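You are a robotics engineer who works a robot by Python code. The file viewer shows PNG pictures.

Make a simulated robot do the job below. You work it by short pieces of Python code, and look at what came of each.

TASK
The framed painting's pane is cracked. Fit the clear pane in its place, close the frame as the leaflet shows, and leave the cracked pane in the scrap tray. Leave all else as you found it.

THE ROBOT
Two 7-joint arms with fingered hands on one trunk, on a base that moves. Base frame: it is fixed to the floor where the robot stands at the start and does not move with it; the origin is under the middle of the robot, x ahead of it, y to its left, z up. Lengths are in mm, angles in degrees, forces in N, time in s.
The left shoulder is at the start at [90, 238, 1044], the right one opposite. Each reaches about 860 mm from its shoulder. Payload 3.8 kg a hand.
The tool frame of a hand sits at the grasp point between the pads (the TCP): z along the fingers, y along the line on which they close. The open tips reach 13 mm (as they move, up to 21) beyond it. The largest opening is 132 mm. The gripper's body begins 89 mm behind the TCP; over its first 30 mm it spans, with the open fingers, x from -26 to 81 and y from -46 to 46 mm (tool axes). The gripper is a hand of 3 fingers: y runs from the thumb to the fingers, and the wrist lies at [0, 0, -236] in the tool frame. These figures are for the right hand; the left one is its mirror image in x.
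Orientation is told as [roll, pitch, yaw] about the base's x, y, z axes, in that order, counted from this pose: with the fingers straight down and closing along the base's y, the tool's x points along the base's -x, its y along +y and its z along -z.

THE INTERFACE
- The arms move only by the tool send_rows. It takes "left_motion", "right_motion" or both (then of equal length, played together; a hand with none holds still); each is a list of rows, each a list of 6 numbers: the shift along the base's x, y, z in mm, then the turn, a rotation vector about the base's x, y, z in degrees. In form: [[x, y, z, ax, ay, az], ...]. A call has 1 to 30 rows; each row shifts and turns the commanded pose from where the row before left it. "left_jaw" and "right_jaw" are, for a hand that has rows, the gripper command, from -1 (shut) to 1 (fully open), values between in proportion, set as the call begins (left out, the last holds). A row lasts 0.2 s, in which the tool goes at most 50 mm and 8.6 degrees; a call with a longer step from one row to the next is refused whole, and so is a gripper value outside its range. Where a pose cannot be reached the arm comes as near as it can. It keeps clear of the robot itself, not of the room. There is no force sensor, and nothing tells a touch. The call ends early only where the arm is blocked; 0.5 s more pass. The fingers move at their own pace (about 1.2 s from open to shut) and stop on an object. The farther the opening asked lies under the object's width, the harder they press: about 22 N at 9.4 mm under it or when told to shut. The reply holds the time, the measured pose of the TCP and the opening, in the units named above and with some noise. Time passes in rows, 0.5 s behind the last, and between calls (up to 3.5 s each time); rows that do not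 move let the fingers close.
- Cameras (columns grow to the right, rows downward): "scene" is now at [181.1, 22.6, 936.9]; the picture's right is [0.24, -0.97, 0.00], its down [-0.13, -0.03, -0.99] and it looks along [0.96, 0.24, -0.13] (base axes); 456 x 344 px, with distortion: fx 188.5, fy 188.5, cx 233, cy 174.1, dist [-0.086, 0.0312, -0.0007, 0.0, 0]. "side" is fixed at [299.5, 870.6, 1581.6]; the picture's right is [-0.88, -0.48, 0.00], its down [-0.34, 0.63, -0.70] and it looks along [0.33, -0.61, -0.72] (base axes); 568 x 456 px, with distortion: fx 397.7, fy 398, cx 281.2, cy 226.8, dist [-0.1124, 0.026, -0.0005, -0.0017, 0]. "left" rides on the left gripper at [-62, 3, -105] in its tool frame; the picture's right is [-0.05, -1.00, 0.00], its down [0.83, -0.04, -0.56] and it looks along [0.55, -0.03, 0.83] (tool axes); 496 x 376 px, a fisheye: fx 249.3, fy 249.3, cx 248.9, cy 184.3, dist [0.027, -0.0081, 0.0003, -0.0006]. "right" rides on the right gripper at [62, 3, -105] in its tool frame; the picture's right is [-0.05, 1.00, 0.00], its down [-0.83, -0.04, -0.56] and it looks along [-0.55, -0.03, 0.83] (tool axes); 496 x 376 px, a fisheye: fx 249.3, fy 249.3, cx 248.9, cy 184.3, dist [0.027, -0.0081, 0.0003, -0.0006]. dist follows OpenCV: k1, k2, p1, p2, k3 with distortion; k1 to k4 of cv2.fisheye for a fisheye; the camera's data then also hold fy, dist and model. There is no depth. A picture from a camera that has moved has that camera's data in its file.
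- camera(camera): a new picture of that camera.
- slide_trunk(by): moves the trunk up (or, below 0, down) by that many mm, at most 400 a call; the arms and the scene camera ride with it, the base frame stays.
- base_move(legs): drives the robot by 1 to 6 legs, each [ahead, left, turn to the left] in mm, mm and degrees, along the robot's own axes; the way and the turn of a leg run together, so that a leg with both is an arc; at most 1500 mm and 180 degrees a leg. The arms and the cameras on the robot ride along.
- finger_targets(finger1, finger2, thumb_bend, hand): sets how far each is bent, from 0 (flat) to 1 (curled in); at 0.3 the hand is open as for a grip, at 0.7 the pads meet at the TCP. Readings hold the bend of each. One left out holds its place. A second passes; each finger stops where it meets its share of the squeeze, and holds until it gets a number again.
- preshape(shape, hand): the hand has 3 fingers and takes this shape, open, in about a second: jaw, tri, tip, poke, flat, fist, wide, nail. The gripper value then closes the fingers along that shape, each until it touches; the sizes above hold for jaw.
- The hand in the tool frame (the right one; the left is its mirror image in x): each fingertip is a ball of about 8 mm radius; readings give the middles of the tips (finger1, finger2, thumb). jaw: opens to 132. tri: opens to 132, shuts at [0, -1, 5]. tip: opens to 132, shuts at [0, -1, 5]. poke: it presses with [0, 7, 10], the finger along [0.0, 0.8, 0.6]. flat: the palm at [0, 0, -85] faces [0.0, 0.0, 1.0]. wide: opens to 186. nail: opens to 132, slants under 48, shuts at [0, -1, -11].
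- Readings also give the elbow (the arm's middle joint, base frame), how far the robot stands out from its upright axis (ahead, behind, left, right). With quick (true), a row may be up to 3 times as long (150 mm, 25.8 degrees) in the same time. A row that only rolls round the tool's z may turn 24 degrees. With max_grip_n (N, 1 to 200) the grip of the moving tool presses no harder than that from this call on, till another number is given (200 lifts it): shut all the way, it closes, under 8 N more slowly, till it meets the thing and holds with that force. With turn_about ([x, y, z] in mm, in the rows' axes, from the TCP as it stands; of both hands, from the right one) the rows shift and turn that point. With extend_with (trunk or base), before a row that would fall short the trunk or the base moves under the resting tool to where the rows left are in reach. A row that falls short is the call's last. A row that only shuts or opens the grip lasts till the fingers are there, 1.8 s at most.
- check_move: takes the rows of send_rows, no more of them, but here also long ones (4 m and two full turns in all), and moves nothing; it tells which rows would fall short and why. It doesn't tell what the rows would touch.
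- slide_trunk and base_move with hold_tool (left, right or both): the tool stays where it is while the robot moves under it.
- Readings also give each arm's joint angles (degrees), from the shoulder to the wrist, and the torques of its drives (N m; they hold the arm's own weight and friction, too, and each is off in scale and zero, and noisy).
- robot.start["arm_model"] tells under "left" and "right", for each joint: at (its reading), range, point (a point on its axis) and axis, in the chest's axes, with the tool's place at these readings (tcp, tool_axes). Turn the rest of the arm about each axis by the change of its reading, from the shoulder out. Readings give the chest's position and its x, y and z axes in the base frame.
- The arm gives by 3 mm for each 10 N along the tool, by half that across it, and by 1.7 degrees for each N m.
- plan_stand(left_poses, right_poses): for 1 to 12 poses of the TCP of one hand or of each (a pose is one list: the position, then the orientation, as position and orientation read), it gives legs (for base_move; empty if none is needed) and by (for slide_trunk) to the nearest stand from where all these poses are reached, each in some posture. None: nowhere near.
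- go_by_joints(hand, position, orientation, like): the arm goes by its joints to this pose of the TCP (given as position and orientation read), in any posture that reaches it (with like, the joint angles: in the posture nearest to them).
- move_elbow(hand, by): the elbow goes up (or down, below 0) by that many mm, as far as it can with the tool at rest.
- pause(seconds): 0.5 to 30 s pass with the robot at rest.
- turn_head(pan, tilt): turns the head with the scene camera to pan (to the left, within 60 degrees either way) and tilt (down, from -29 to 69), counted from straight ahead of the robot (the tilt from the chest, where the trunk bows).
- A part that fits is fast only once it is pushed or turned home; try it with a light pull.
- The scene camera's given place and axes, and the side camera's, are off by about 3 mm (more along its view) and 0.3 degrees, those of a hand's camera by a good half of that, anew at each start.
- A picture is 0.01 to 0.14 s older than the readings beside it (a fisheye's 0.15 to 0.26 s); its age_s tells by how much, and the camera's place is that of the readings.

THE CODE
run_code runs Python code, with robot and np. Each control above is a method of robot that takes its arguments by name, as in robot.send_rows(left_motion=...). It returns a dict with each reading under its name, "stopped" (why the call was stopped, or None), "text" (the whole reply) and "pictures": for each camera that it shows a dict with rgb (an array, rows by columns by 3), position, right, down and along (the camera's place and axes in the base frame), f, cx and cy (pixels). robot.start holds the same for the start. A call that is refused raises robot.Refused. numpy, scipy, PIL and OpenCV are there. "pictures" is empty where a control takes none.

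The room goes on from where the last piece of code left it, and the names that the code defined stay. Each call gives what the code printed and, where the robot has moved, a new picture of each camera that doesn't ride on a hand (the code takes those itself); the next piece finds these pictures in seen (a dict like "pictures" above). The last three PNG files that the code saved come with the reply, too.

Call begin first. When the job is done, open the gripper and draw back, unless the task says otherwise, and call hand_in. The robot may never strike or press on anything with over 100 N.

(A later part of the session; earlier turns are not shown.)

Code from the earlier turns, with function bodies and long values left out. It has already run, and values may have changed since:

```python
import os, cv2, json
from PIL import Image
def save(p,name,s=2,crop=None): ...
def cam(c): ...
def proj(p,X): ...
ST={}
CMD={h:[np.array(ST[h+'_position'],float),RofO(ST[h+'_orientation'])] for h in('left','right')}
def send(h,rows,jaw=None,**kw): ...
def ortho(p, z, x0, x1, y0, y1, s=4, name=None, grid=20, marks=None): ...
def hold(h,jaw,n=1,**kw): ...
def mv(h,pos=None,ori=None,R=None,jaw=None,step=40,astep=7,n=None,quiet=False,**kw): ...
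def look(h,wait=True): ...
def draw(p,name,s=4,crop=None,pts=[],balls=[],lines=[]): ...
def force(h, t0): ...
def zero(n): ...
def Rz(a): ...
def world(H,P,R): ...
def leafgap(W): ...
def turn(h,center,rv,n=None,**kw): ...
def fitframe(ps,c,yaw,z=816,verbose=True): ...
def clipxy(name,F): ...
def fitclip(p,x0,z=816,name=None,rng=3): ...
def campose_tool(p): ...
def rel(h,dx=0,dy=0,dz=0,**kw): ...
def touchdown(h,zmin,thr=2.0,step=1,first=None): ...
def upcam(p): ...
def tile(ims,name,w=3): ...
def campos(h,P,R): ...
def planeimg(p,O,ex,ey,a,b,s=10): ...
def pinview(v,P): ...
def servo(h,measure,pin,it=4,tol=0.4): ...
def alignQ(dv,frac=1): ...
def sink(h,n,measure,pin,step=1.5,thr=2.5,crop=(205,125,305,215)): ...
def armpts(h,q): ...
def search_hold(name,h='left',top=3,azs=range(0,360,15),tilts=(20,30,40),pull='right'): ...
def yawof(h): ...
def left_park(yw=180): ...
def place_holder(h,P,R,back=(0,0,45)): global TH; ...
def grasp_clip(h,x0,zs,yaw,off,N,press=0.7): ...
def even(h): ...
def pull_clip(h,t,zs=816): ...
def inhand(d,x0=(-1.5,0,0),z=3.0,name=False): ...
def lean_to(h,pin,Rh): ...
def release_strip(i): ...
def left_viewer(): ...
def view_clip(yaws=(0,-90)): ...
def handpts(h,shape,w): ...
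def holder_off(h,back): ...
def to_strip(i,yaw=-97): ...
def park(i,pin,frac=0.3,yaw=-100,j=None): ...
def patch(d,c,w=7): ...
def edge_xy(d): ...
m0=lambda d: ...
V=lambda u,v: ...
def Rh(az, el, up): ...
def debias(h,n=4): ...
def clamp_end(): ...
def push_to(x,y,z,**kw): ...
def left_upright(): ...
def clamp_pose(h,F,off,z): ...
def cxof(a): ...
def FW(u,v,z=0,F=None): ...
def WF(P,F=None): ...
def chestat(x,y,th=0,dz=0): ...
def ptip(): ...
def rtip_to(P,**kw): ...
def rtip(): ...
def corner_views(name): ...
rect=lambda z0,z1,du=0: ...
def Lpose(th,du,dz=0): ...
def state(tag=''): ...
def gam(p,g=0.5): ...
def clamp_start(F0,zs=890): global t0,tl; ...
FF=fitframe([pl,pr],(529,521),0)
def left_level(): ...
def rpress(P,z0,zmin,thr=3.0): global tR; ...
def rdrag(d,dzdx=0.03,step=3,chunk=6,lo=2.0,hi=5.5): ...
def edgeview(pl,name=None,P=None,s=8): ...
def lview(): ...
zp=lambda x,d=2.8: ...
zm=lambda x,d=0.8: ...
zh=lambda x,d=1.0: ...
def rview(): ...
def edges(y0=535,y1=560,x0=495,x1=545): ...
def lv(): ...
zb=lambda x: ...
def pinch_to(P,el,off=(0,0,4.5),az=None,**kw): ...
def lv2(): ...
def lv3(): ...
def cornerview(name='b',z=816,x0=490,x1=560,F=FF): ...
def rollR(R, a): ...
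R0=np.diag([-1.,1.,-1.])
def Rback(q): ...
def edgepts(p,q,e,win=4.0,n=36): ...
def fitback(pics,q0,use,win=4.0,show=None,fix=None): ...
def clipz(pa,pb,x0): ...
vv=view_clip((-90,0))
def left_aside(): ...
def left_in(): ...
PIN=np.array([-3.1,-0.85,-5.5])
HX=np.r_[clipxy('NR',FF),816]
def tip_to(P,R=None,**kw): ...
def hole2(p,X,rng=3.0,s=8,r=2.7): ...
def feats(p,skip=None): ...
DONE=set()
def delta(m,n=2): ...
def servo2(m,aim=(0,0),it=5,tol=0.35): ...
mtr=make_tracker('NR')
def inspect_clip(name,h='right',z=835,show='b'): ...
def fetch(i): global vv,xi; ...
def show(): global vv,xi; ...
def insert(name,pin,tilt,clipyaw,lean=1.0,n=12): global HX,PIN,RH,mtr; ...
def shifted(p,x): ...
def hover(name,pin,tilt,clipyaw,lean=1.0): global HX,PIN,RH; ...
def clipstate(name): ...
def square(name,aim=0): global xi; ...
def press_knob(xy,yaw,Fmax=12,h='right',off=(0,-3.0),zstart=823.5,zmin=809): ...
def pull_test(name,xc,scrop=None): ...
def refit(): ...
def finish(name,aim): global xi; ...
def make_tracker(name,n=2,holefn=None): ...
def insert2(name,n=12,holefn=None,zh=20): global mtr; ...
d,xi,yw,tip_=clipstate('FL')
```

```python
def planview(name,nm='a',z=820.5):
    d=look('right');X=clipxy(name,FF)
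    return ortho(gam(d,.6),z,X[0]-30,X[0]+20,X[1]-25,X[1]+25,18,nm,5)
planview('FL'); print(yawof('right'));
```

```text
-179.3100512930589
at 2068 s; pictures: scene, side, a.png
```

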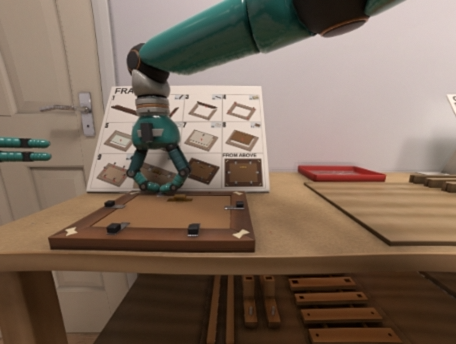

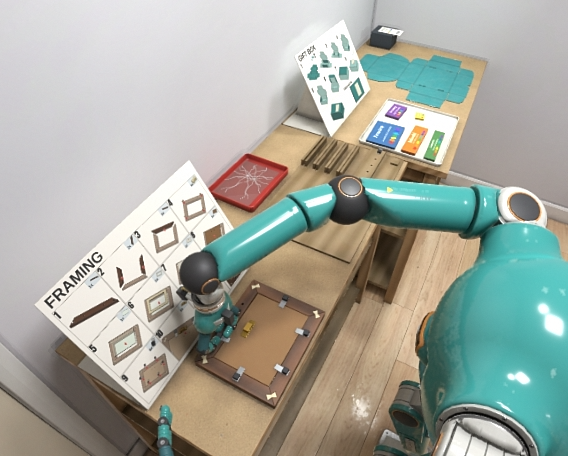

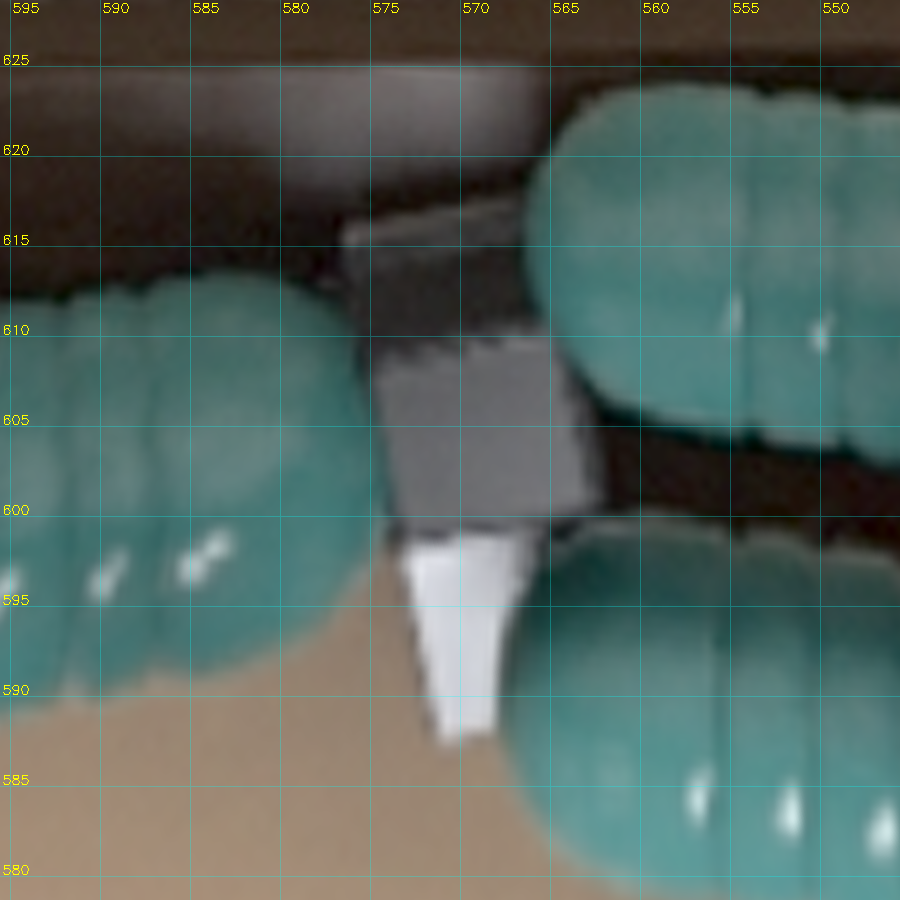

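```python
turn('right',CMD['right'][0]+CMD['right'][1]@R0@PIN,[0,0,-8.2],n=6); print(ST['right_joint angles'])
ia=planview('FL',None)
sink('right',2,mtr,PIN,step=0.8,thr=1.8)
ib=planview('FL',None,819.3)
rel('right',dz=1.2)
hold('right',-0.78,1); hold('right',-0.62,1)
rel('right',dz=8,step=3)
mv('right',np.r_[clipxy('FL',FF)+[-1,0],845],[0,0,180],quiet=True,step=6)
ic=planview('FL',None,817.8)
tile([cv2.resize(i,None,fx=.7,fy=.7) for i in(ia,ib,ic)],'b',3)
d=look('right'); print(fitframe([d],FF[:2],FF[2])); save(d,'a',2)
```

```text
[127.4, 9.1, -88.1, 46.8, 102.7, -85.7, 161.4]
  cmd 812.7 tipz 810.1 f [ 0.03 -0.14  0.27] w 5.1 dl [-0.6  -0.6   5.68]
  cmd 811.9 tipz 809.1 f [ 0.19 -1.19 -0.  ] w 5.1 dl [-0.4  -0.58  6.84]
frame [530.51 522.14   0.35] n 3 res [ 0.3 -0.8  0.4  0.  -0.7  0.8]
[530.51 522.14   0.35]
at 2077 s; pictures: scene, side, b.png, a.png
```

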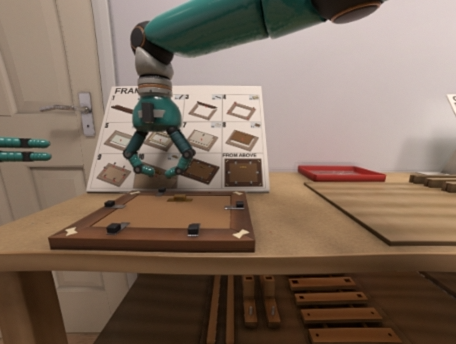

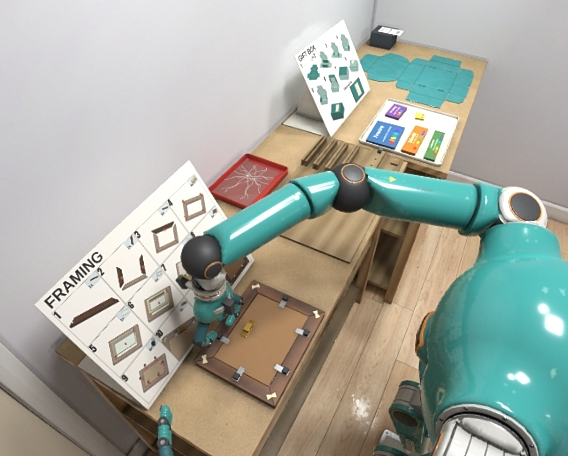

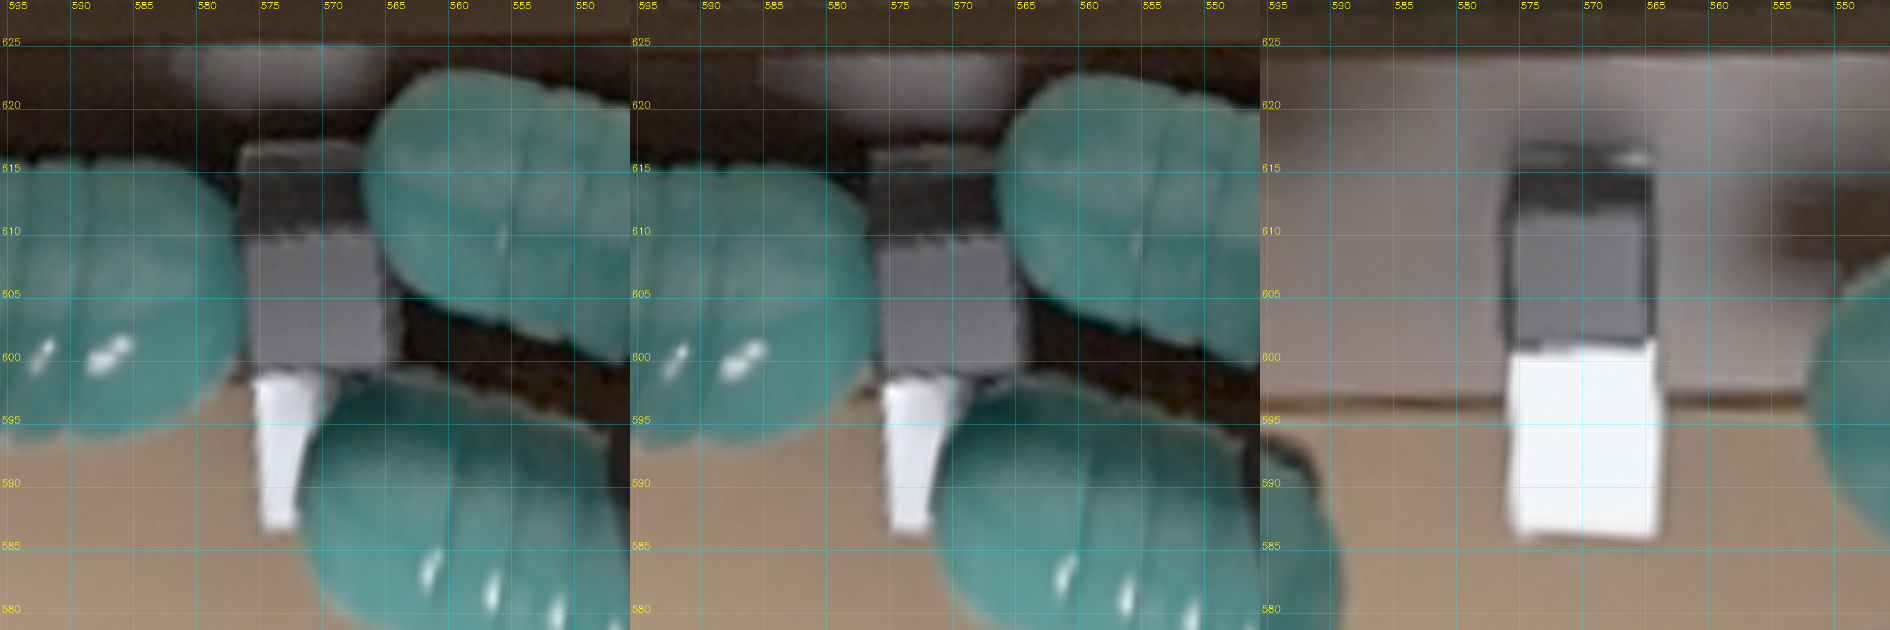

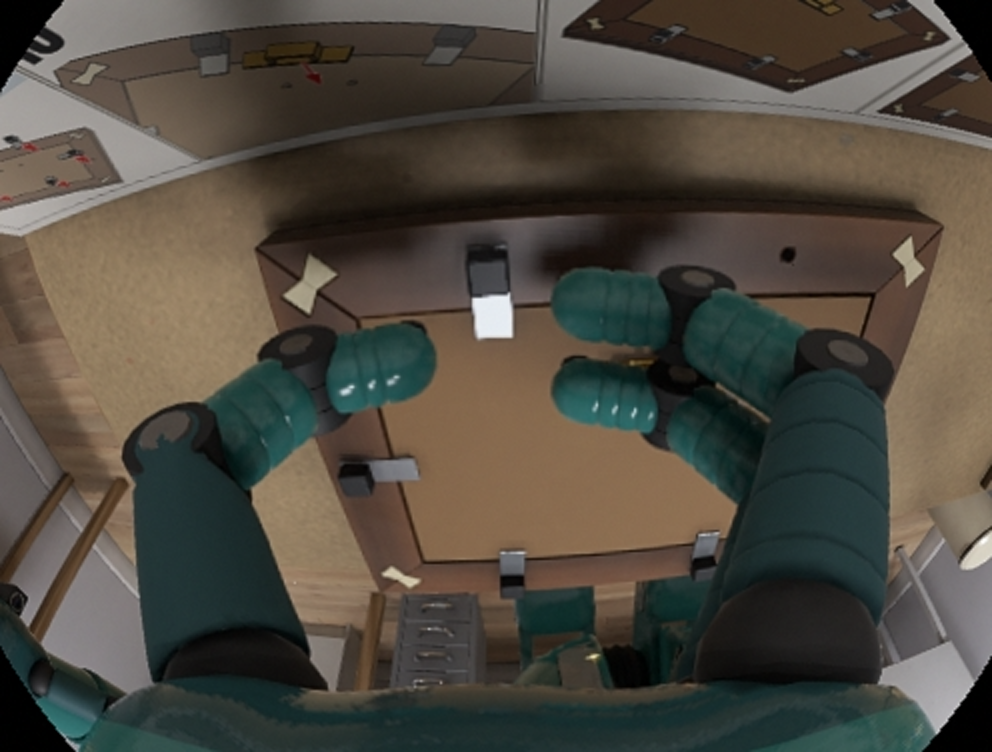

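```python
def grasp_xy(xc,yaw,N=6):
    o=Rz(yaw)@np.array([1.5,0,0]);tgt=np.array(xc[:2])+o[:2]
    mv('right',np.r_[tgt,826],[0,0,yaw],quiet=True,step=6,jaw=-0.62)
    mv('right',np.r_[tgt,821],quiet=True,step=3)
    for i in range(2):
        ds=[look('right') for k in range(2)];P=np.mean([campose_tool(q)[0] for q in ds],0);dl=tgt-P[:2];print('  centre',dl,P[2])
        if np.abs(dl).max()<.5: break
        rel('right',*np.clip(dl,-3,3))
    t=touchdown('right',809.5,first=816.5)
    send('right',zero(1),-1,max_grip_n=N);hold('right',-1,2);print('grip',ST['right_width'],ST['right_fingertips'])
    return t
def pull_test2(xc,yaw):
    tg=grasp_xy(xc,yaw)
    d0=look('right');s0=cam('scene');z0=np.mean([campose_tool(d0)[0][2],campose_tool(look('right'))[0][2]]);zc=CMD['right'][0][2]
    for dz in(2,1.5,1,1,1):
        rel('right',dz=dz);f=force('right',tg);d=look('right');up=campose_tool(d)[0][2]-z0;print('  up %.1f'%up,f,ST['right_width'])
        if up>2.2: break
    s1=cam('scene')
    tile([draw(gam(p,.6),None,3,(100,80,400,230)) for p in(d0,d)],'a',2)
    u=proj(s0,np.r_[xc[:2],812])[0].astype(int);c=(max(0,u[0]-60),u[1]-22,max(0,u[0]-60)+130,u[1]+33)
    tile([cv2.resize(s['rgb'][c[1]:c[3],c[0]:c[2]],None,fx=10,fy=10,interpolation=cv2.INTER_CUBIC) for s in(s0,s1)],'b',1)
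    tile([ortho(upcam(gam(p,.6)),3.0,-24,0,-22,4,20,grid=0) for p in(d0,d)],'c',2)
    mv('right',np.r_[CMD['right'][0][:2],zc+1.5],step=1,quiet=True);print('  back',force('right',tg))
    hold('right',-0.78,1); hold('right',-0.62,1)
    rel('right',dz=8,step=3)
xc=np.array([609.4,570.0,180.5])
press_knob(xc[:2],180)
mv('right',np.r_[xc[:2]+[-1,0],841],[0,0,180],quiet=True,step=6,jaw=-0.62)
d=look('right'); x2,e2,_=fitclip(d,xc,816,name=False); print(x2,e2); ic=planview('FL','a',817.8)
```

```text
press z:F 824.2:1.9 822.6:1.4 824.0:1.5 822.7:1.5 819.3:2.7 819.0:4.8 818.0:6.7 817.7:7.7 819.9:9.6 819.8:12.6 [  0.47  -1.01 -12.6 ]
[610.14 568.92 180.07] 0.12549580730396617
at 2093 s; pictures: scene, side, a.png
```

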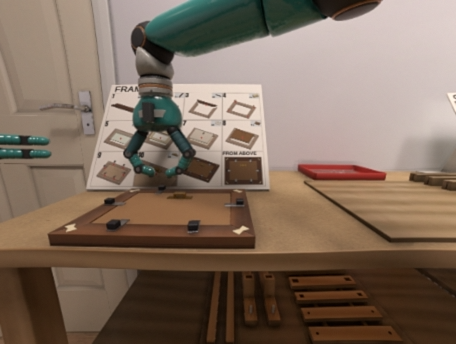

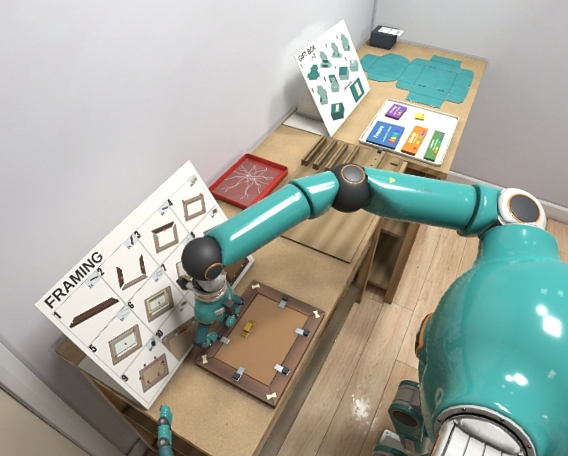

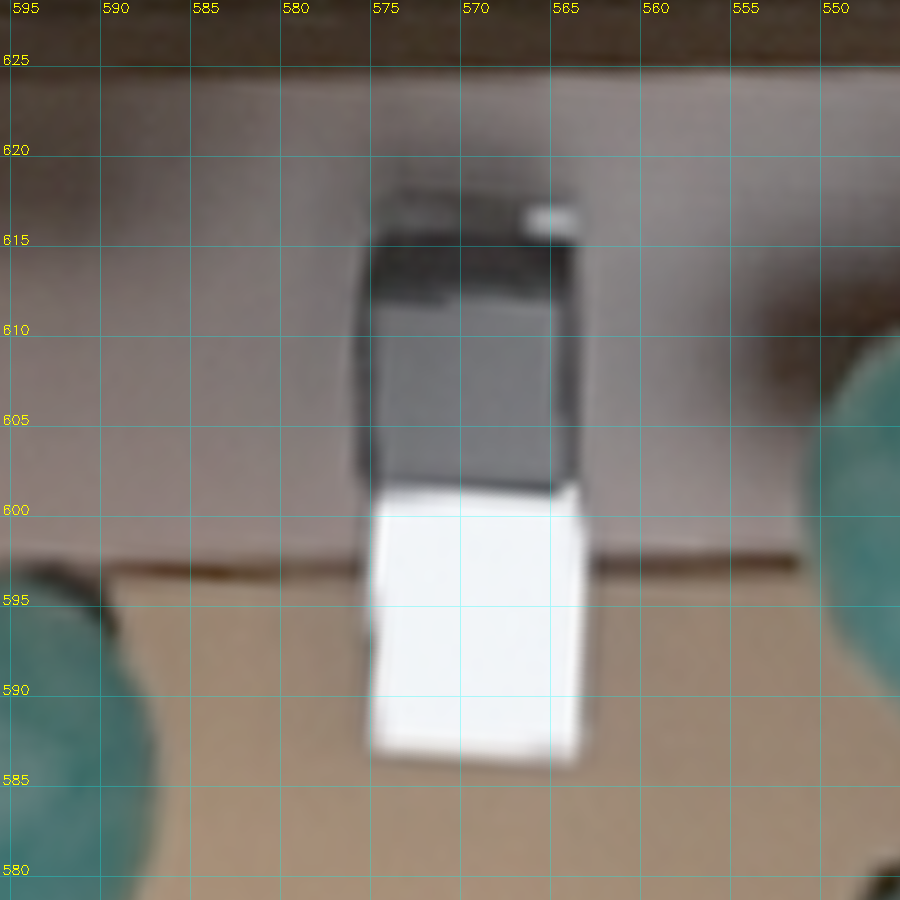

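```python
pull_test2([609.9,569.3],180)
```

```text
centre [2.58 4.85] 823.0418928930903
  centre [0.3  0.47] 823.4069979075874
  z 815.5 read 818.4 f 0.4
  z 814.5 read 818.7 f 0.6
  z 813.5 read 816.5 f 0.5
  z 812.5 read 814.5 f 0.5
  z 811.5 read 813.7 f 1.2
  z 810.5 read 811.4 f -1.3
  z 809.5 read 811.2 f -2.9
grip 8.6 [[12.1, 10.2, -11.0], [-13.0, 9.6, -11.3], [0.2, -15.2, -12.4]]
  up 0.9 [-0.23 -0.83  3.16] 7.2
  up 2.5 [-0.11 -0.85  3.73] 7.1
  back [0.15 0.18 1.8 ]
at 2109 s; pictures: scene, side, a.png, b.png, c.png
```

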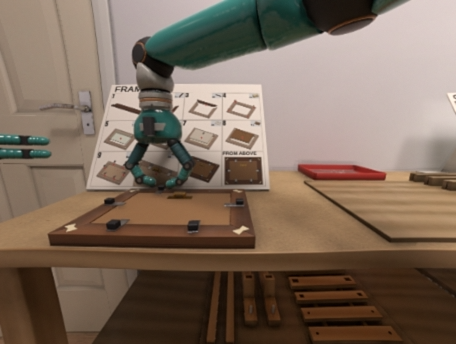

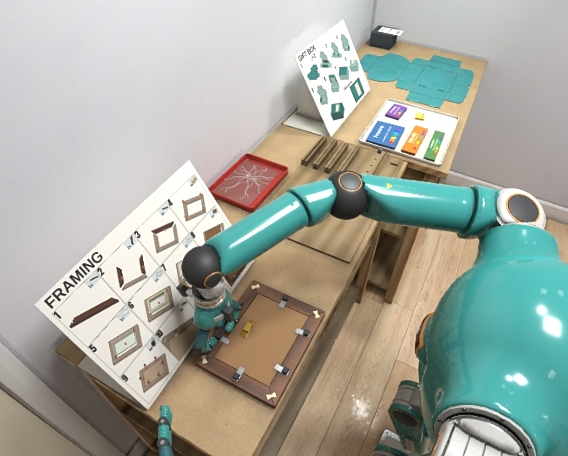

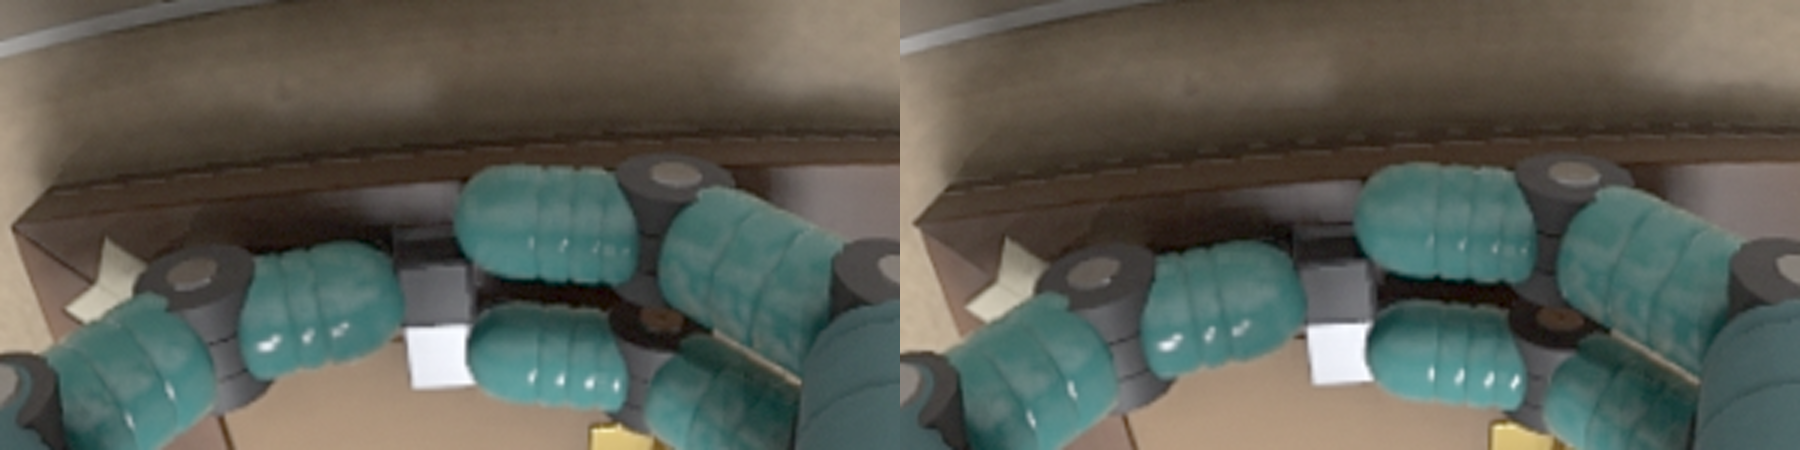

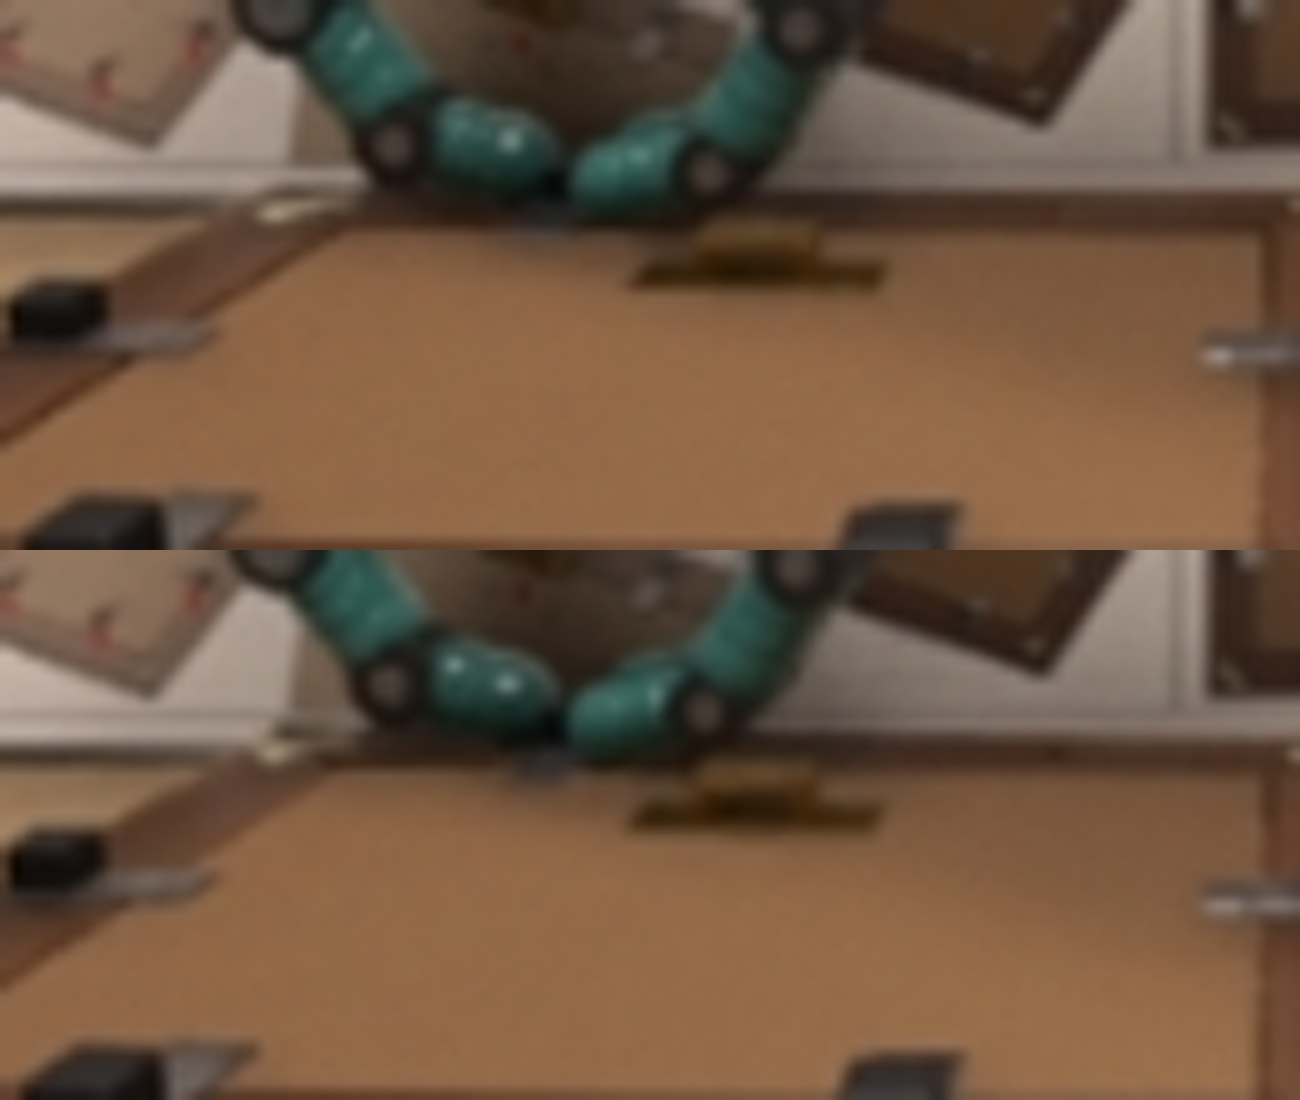

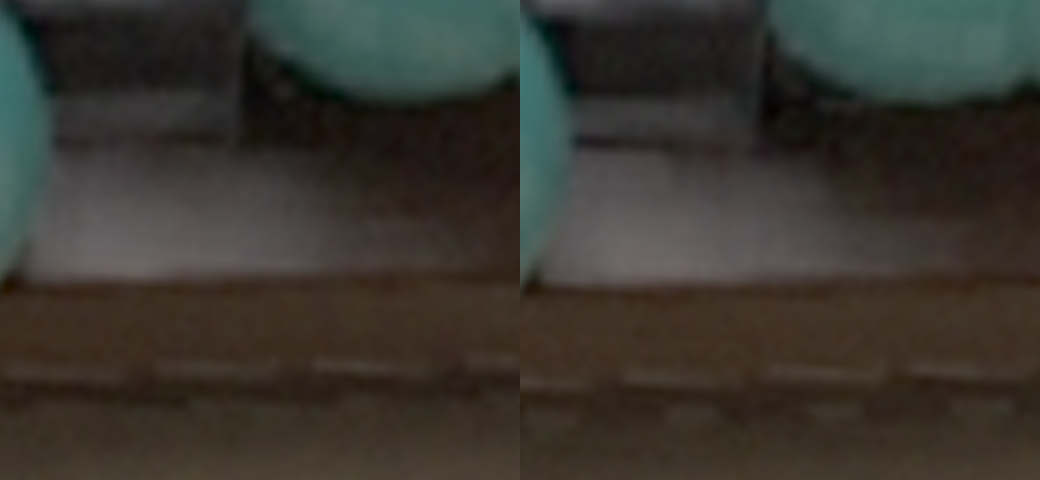

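```python
DONE.add('FL')
mv('right',np.r_[CMD['right'][0][:2]+[-10,0],870],quiet=True,step=10)
mv('right',[560,521,900],[0,0,-165],quiet=True,astep=8)
mv('right',[530,450,920],[0,0,-120],quiet=True,astep=8)
debias('right')
fetch(5); show()
print(fitframe([vv[1][0],vv[0][0]],FF[:2],FF[2]))
```

```text
right bias [-0.6  -2.67  2.25]
yaw -119.99999999999997 [128.7, 42.6, -81.4, 98.1, 103.3, -86.1, 113.4]
  clip [ 526.05 -234.92  -86.49] fit 0.026 delta [ 0.03 -1.18] z 823.2
  clip [ 526.16 -235.17  -87.05] fit 0.023 delta [ 0.2  -0.12] z 823.4
  z 817.7 read 817.6 f 1.5
  z 816.7 read 817.7 f 1.0
  z 815.7 read 816.4 f -0.9
  z 814.7 read 816.0 f -1.0
  z 813.7 read 816.1 f -3.0
grip 8.7 [[12.7, 12.8, -11.7], [-12.4, 11.5, -10.7], [0.2, -12.8, -12.9]]
7.4 [[11.5, 11.2, -11.4], [-12.3, 9.9, -11.9], [0.0, -14.3, -12.2]]
  in hand [-1.08 -0.38 -3.05] fit 0.139
yaw -90 right of picture in tool-up [-0. -1.  0.]
yaw 0 right of picture in tool-up [-1.  0. -0.]
  in hand [-1.51 -0.92 -2.3 ] fit 0.013
  in hand [-1.32 -1.13 -0.72] fit 0.044
frame [532.4  522.95   0.  ] n 4 res [ 0.1 -0.1 -0.2 -0.1  0.3  0.  -0.2  0.2]
[532.4  522.95   0.  ]
at 2147 s; pictures: scene, side, a.png, b.png
```

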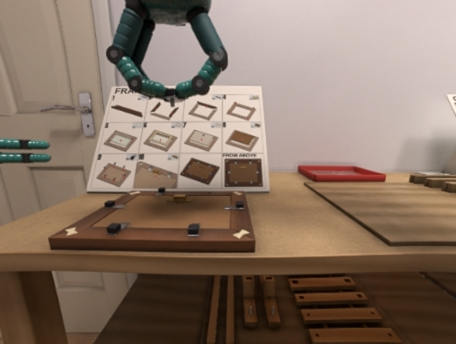

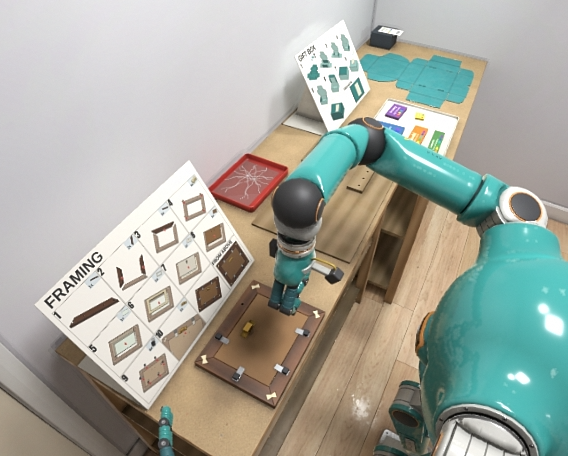

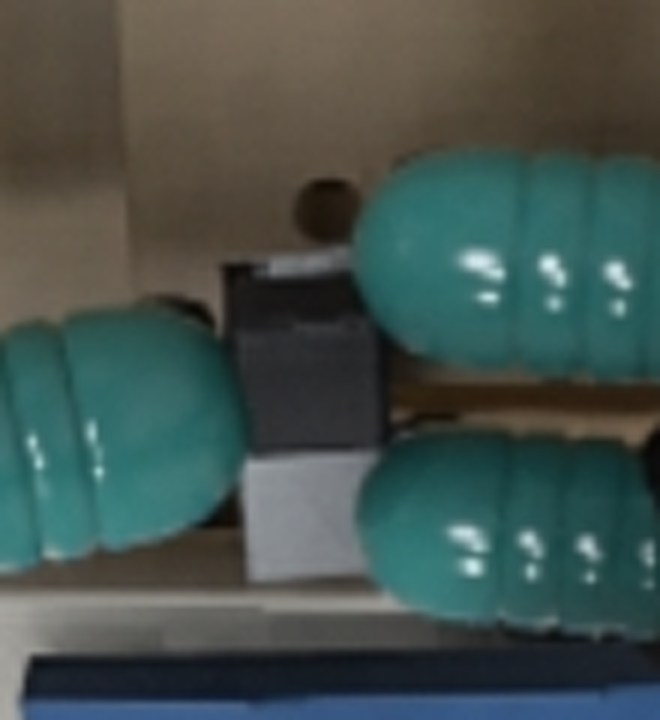

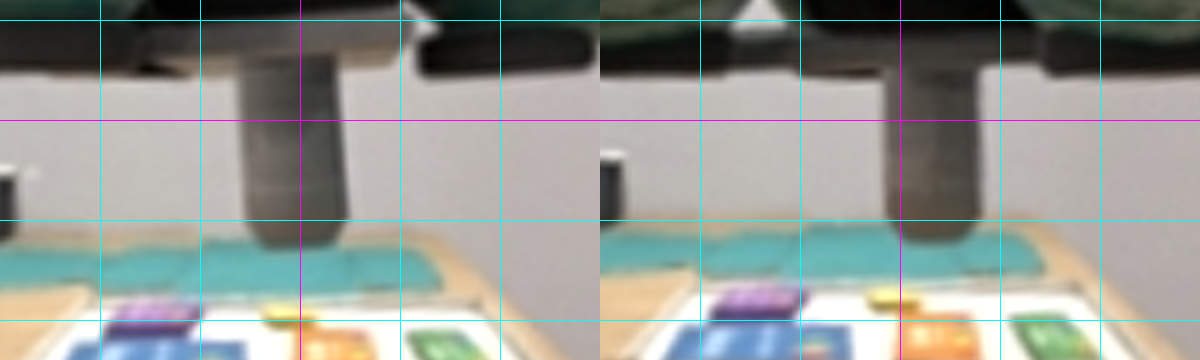

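```python
FF[:]=[531.5,522.3,0.5]
mv('right',[520,500,930],[0,0,-90],quiet=True,astep=8)
mv('right',[575,480,900],[0,0,-165],quiet=True,astep=8)
hover('FR',[-1.95,-1.6,-6.0],(-.015,-.06),-1.5,lean=0.8)
print(ST['right_joint angles'],'gap',leafgap(world(handpts('right','nail',8),CMD['right'][0]-[0,0,28],CMD['right'][1])))
d=look('right'); save(d,'b',3); print(feats(d,'FR'),hole2(d,HX)); inhand(d,x0=xi)
planview('FR','a',816);
```

```text
[126.2, 29.2, -86.9, 72.0, 101.4, -85.8, 157.0] gap 14.263033936629377
{0: array([453. , 417.6, 816. ]), 2: array([608.1, 624. , 816. ])} (array([608.23, 473.18, 816.  ]), 0.49356094002723694)
  in hand [-1.52 -0.37 -3.08] fit 0.092
at 2156 s; pictures: scene, side, b.png, a.png
```

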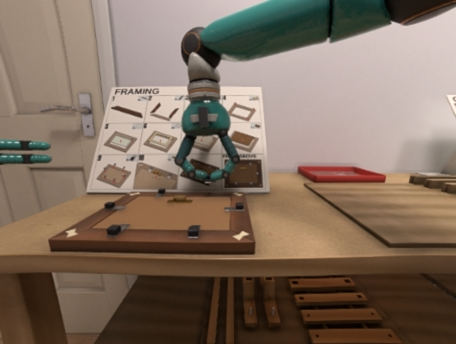

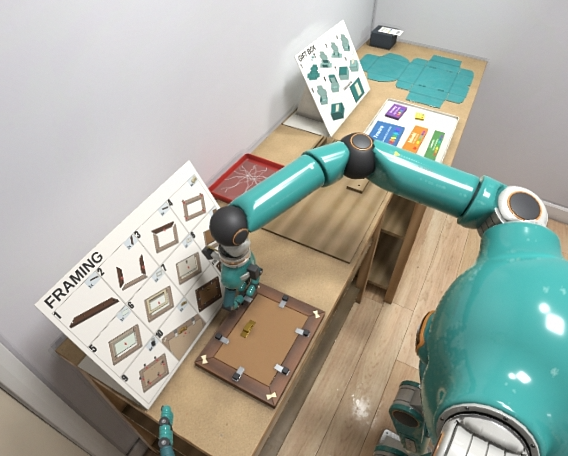

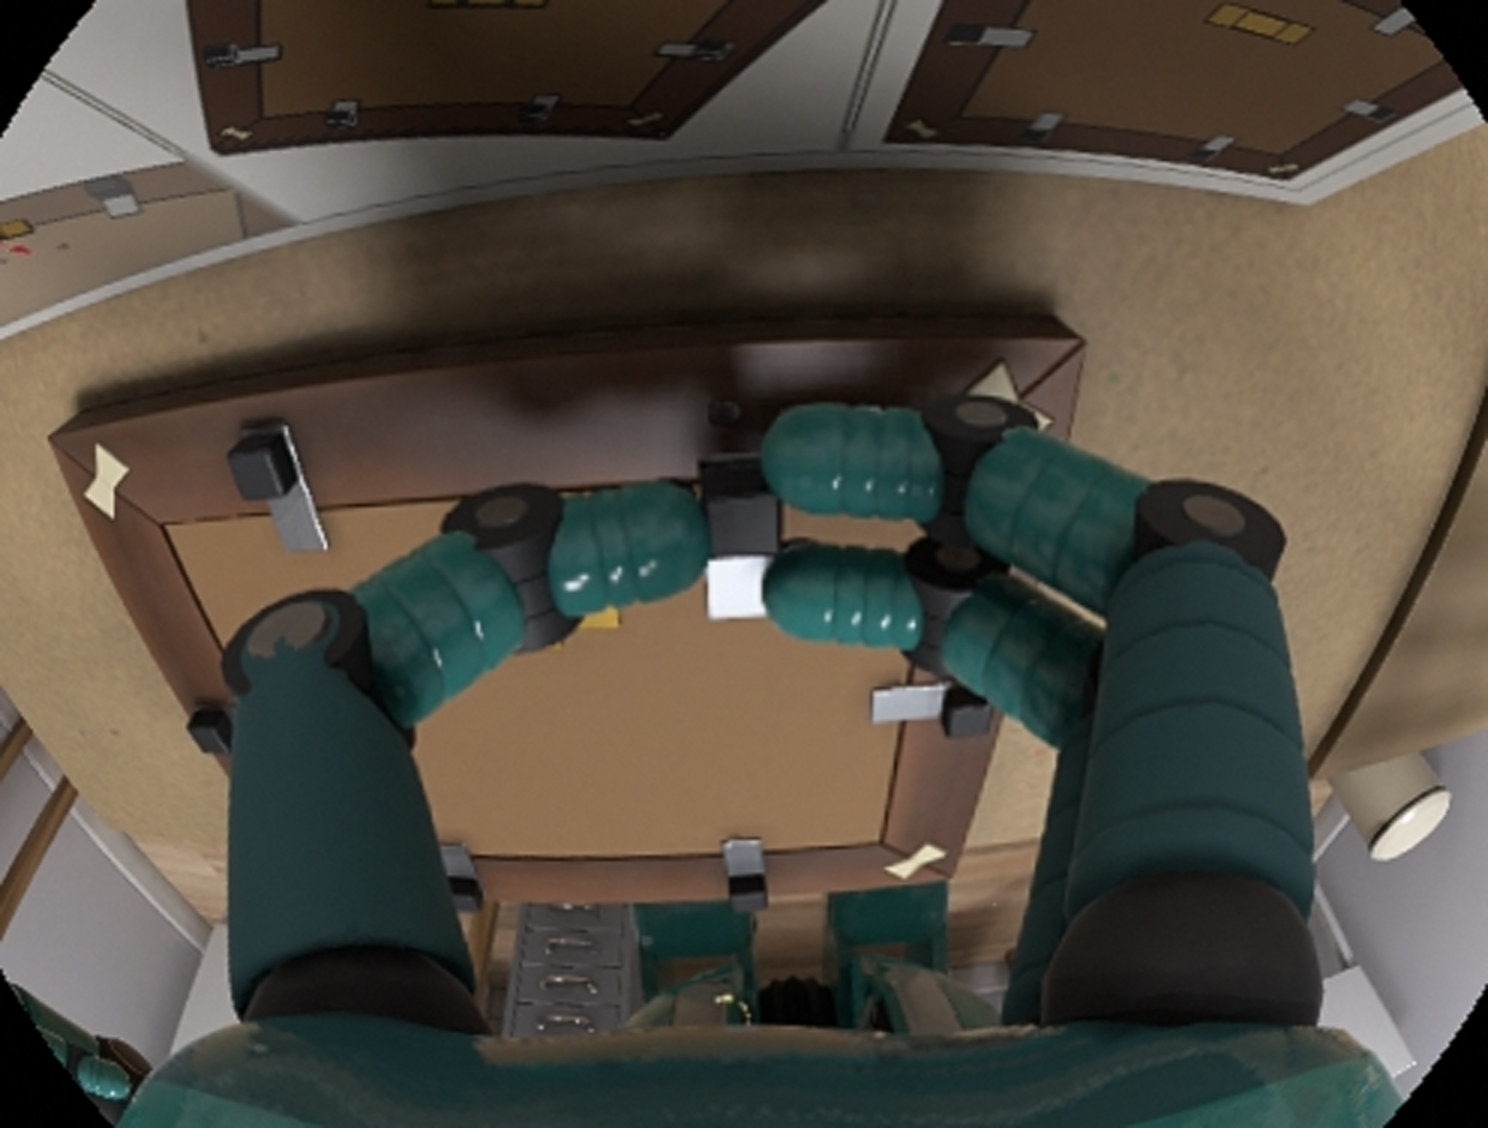

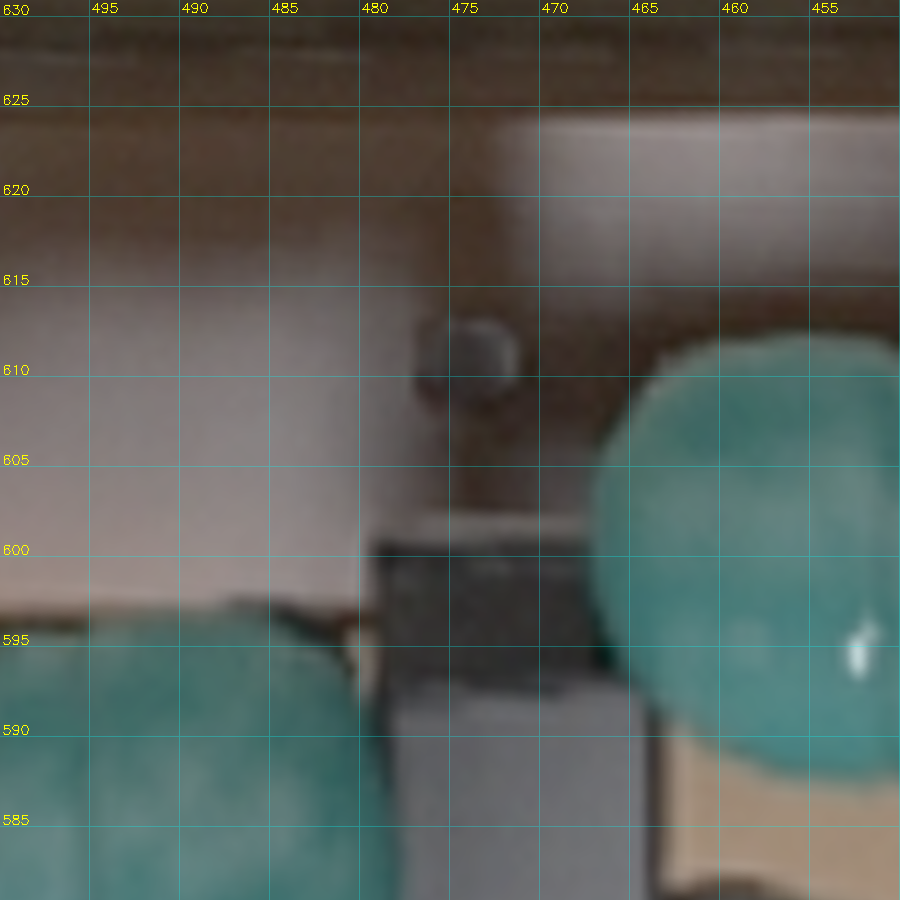

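```python
dref=look('right'); fref=feats(dref,'FR'); print(fref); P,R=campose_tool(dref); print(P+R@R0@PIN)
im_=ortho(gam(dref,.5),816,600,622,463,485,40,None,0).copy()
im_=np.clip((im_.astype(float)-40)*2.2,0,255).astype(np.uint8)
cx_,cy_=610.6,474.0
cv2.circle(im_,(int((485-cy_)*40),int((622-cx_)*40)),int(2.85*40),(0,255,255),1)
Image.fromarray(im_).save('a.png')
```

```text
{0: array([453.2, 417.7, 816. ]), 2: array([608.1, 623.8, 816. ])}
[609.42 472.34 835.44]
at 2156 s; pictures: scene, side, a.png
```

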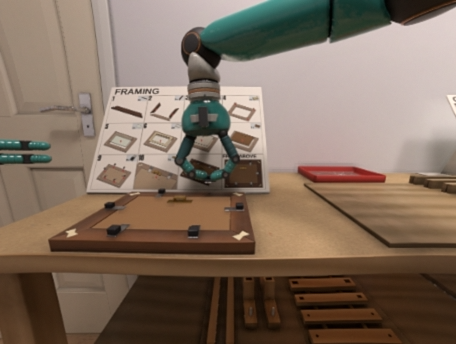

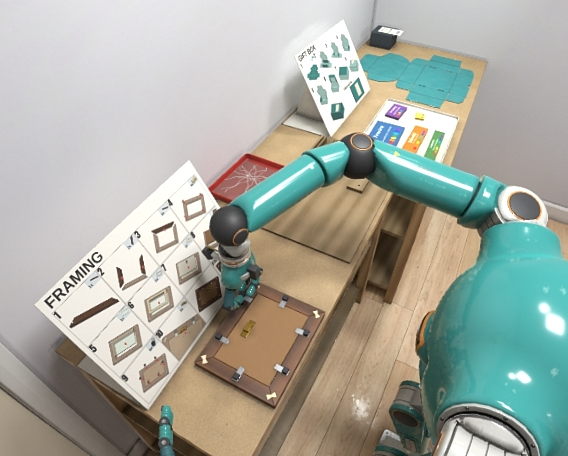

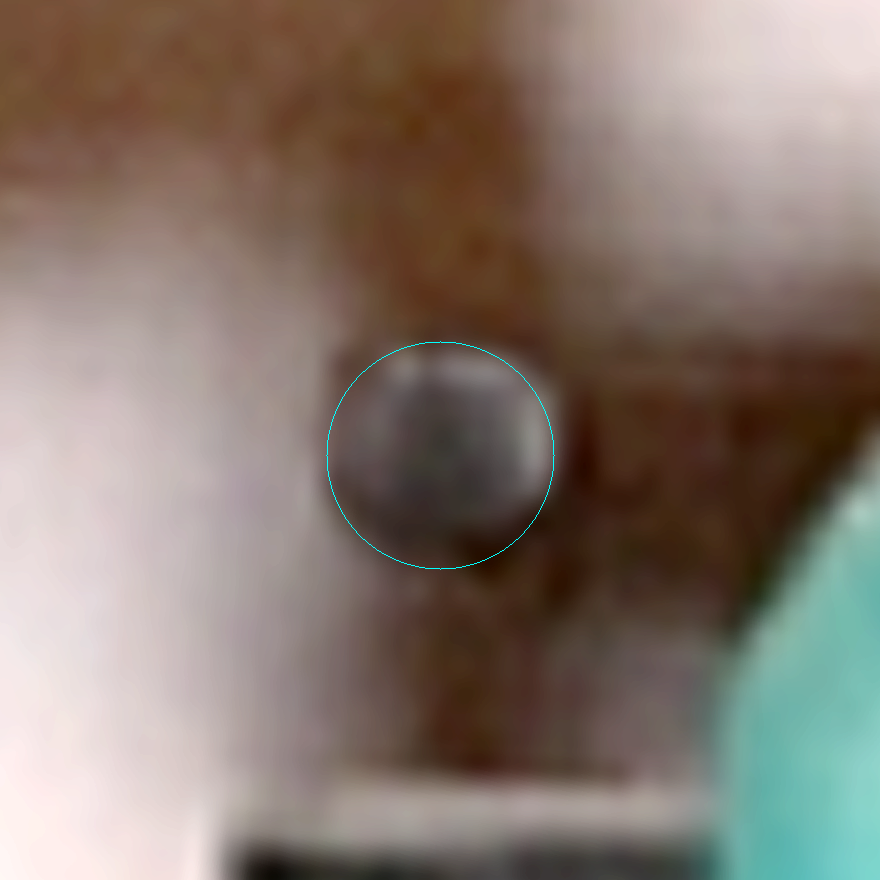

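```python
tip_=insert2('FR',n=8,holefn=lambda f:(f[0]+f[2])/2+[79.95,-46.75,0])
d,xi,yw,tip_=clipstate('FR')
planview('FR','b'); print(yawof('right'),ST['right_joint angles'])
```

```text
hole [610.6 474.1 816. ] cc 1.00 [0, 2]
  hole [610.65 474.05 816.  ] cc 1.00 [0, 2]
  delta [1.23 1.66] tip z 835.4
  delta [ 0.19 -0.29] tip z 836.1
  delta [-0.43 -1.02] tip z 822.2
  delta [-0.53 -0.  ] tip z 822.0
  delta [-0.42 -0.23] tip z 819.1
  delta [-0.44 -0.24] tip z 819.1
  delta [-0.39 -0.22] tip z 819.1
  delta [ 0.47 -0.12] tip z 819.5
  delta [ 0.49 -0.19] tip z 819.5
  delta [0.51 0.8 ] tip z 818.0
landmarks 2
  cmd 823.0 tipz 817.9 f [-0.09 -1.12 -0.11] w 6.8 dl [-0.24  0.89 -1.25]
  cmd 822.0 tipz 815.7 f [ 0.15  0.1  -0.68] w 6.8 dl [-0.05  0.63 -0.46]
  cmd 821.0 tipz 814.9 f [ 0.29  0.09 -0.62] w 6.8 dl [-0.02  0.54  0.63]
  cmd 820.0 tipz 814.8 f [-0.01 -0.53  0.2 ] w 6.8 dl [-0.08  0.67  1.54]
  cmd 819.0 tipz 813.7 f [ 0.57  0.12 -1.07] w 6.8 dl [0.09 0.59 2.5 ]
  cmd 818.0 tipz 812.6 f [ 0.22  0.03 -0.83] w 6.8 dl [0.06 0.67 3.11]
  cmd 817.0 tipz 812.6 f [ 0.15 -0.23 -0.02] w 6.8 dl [0.03 0.74 4.04]
  cmd 816.0 tipz 811.3 f [ 0.09 -1.64  0.08] w 6.1 dl [0.18 1.36 5.06]
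  in hand [-1.77  0.01  1.24] fit 0.054
  depth 4.9 dl [0.11 1.48] inhand [-1.73  0.32 -0.06] 0.056 frame [530.1  522.25   0.27] yaw err 1.4 w 5.6
-178.01643614580928 [123.9, 28.5, -87.5, 71.8, 99.6, -84.1, 157.2]
at 2177 s; pictures: scene, side, a.png, b.png
```

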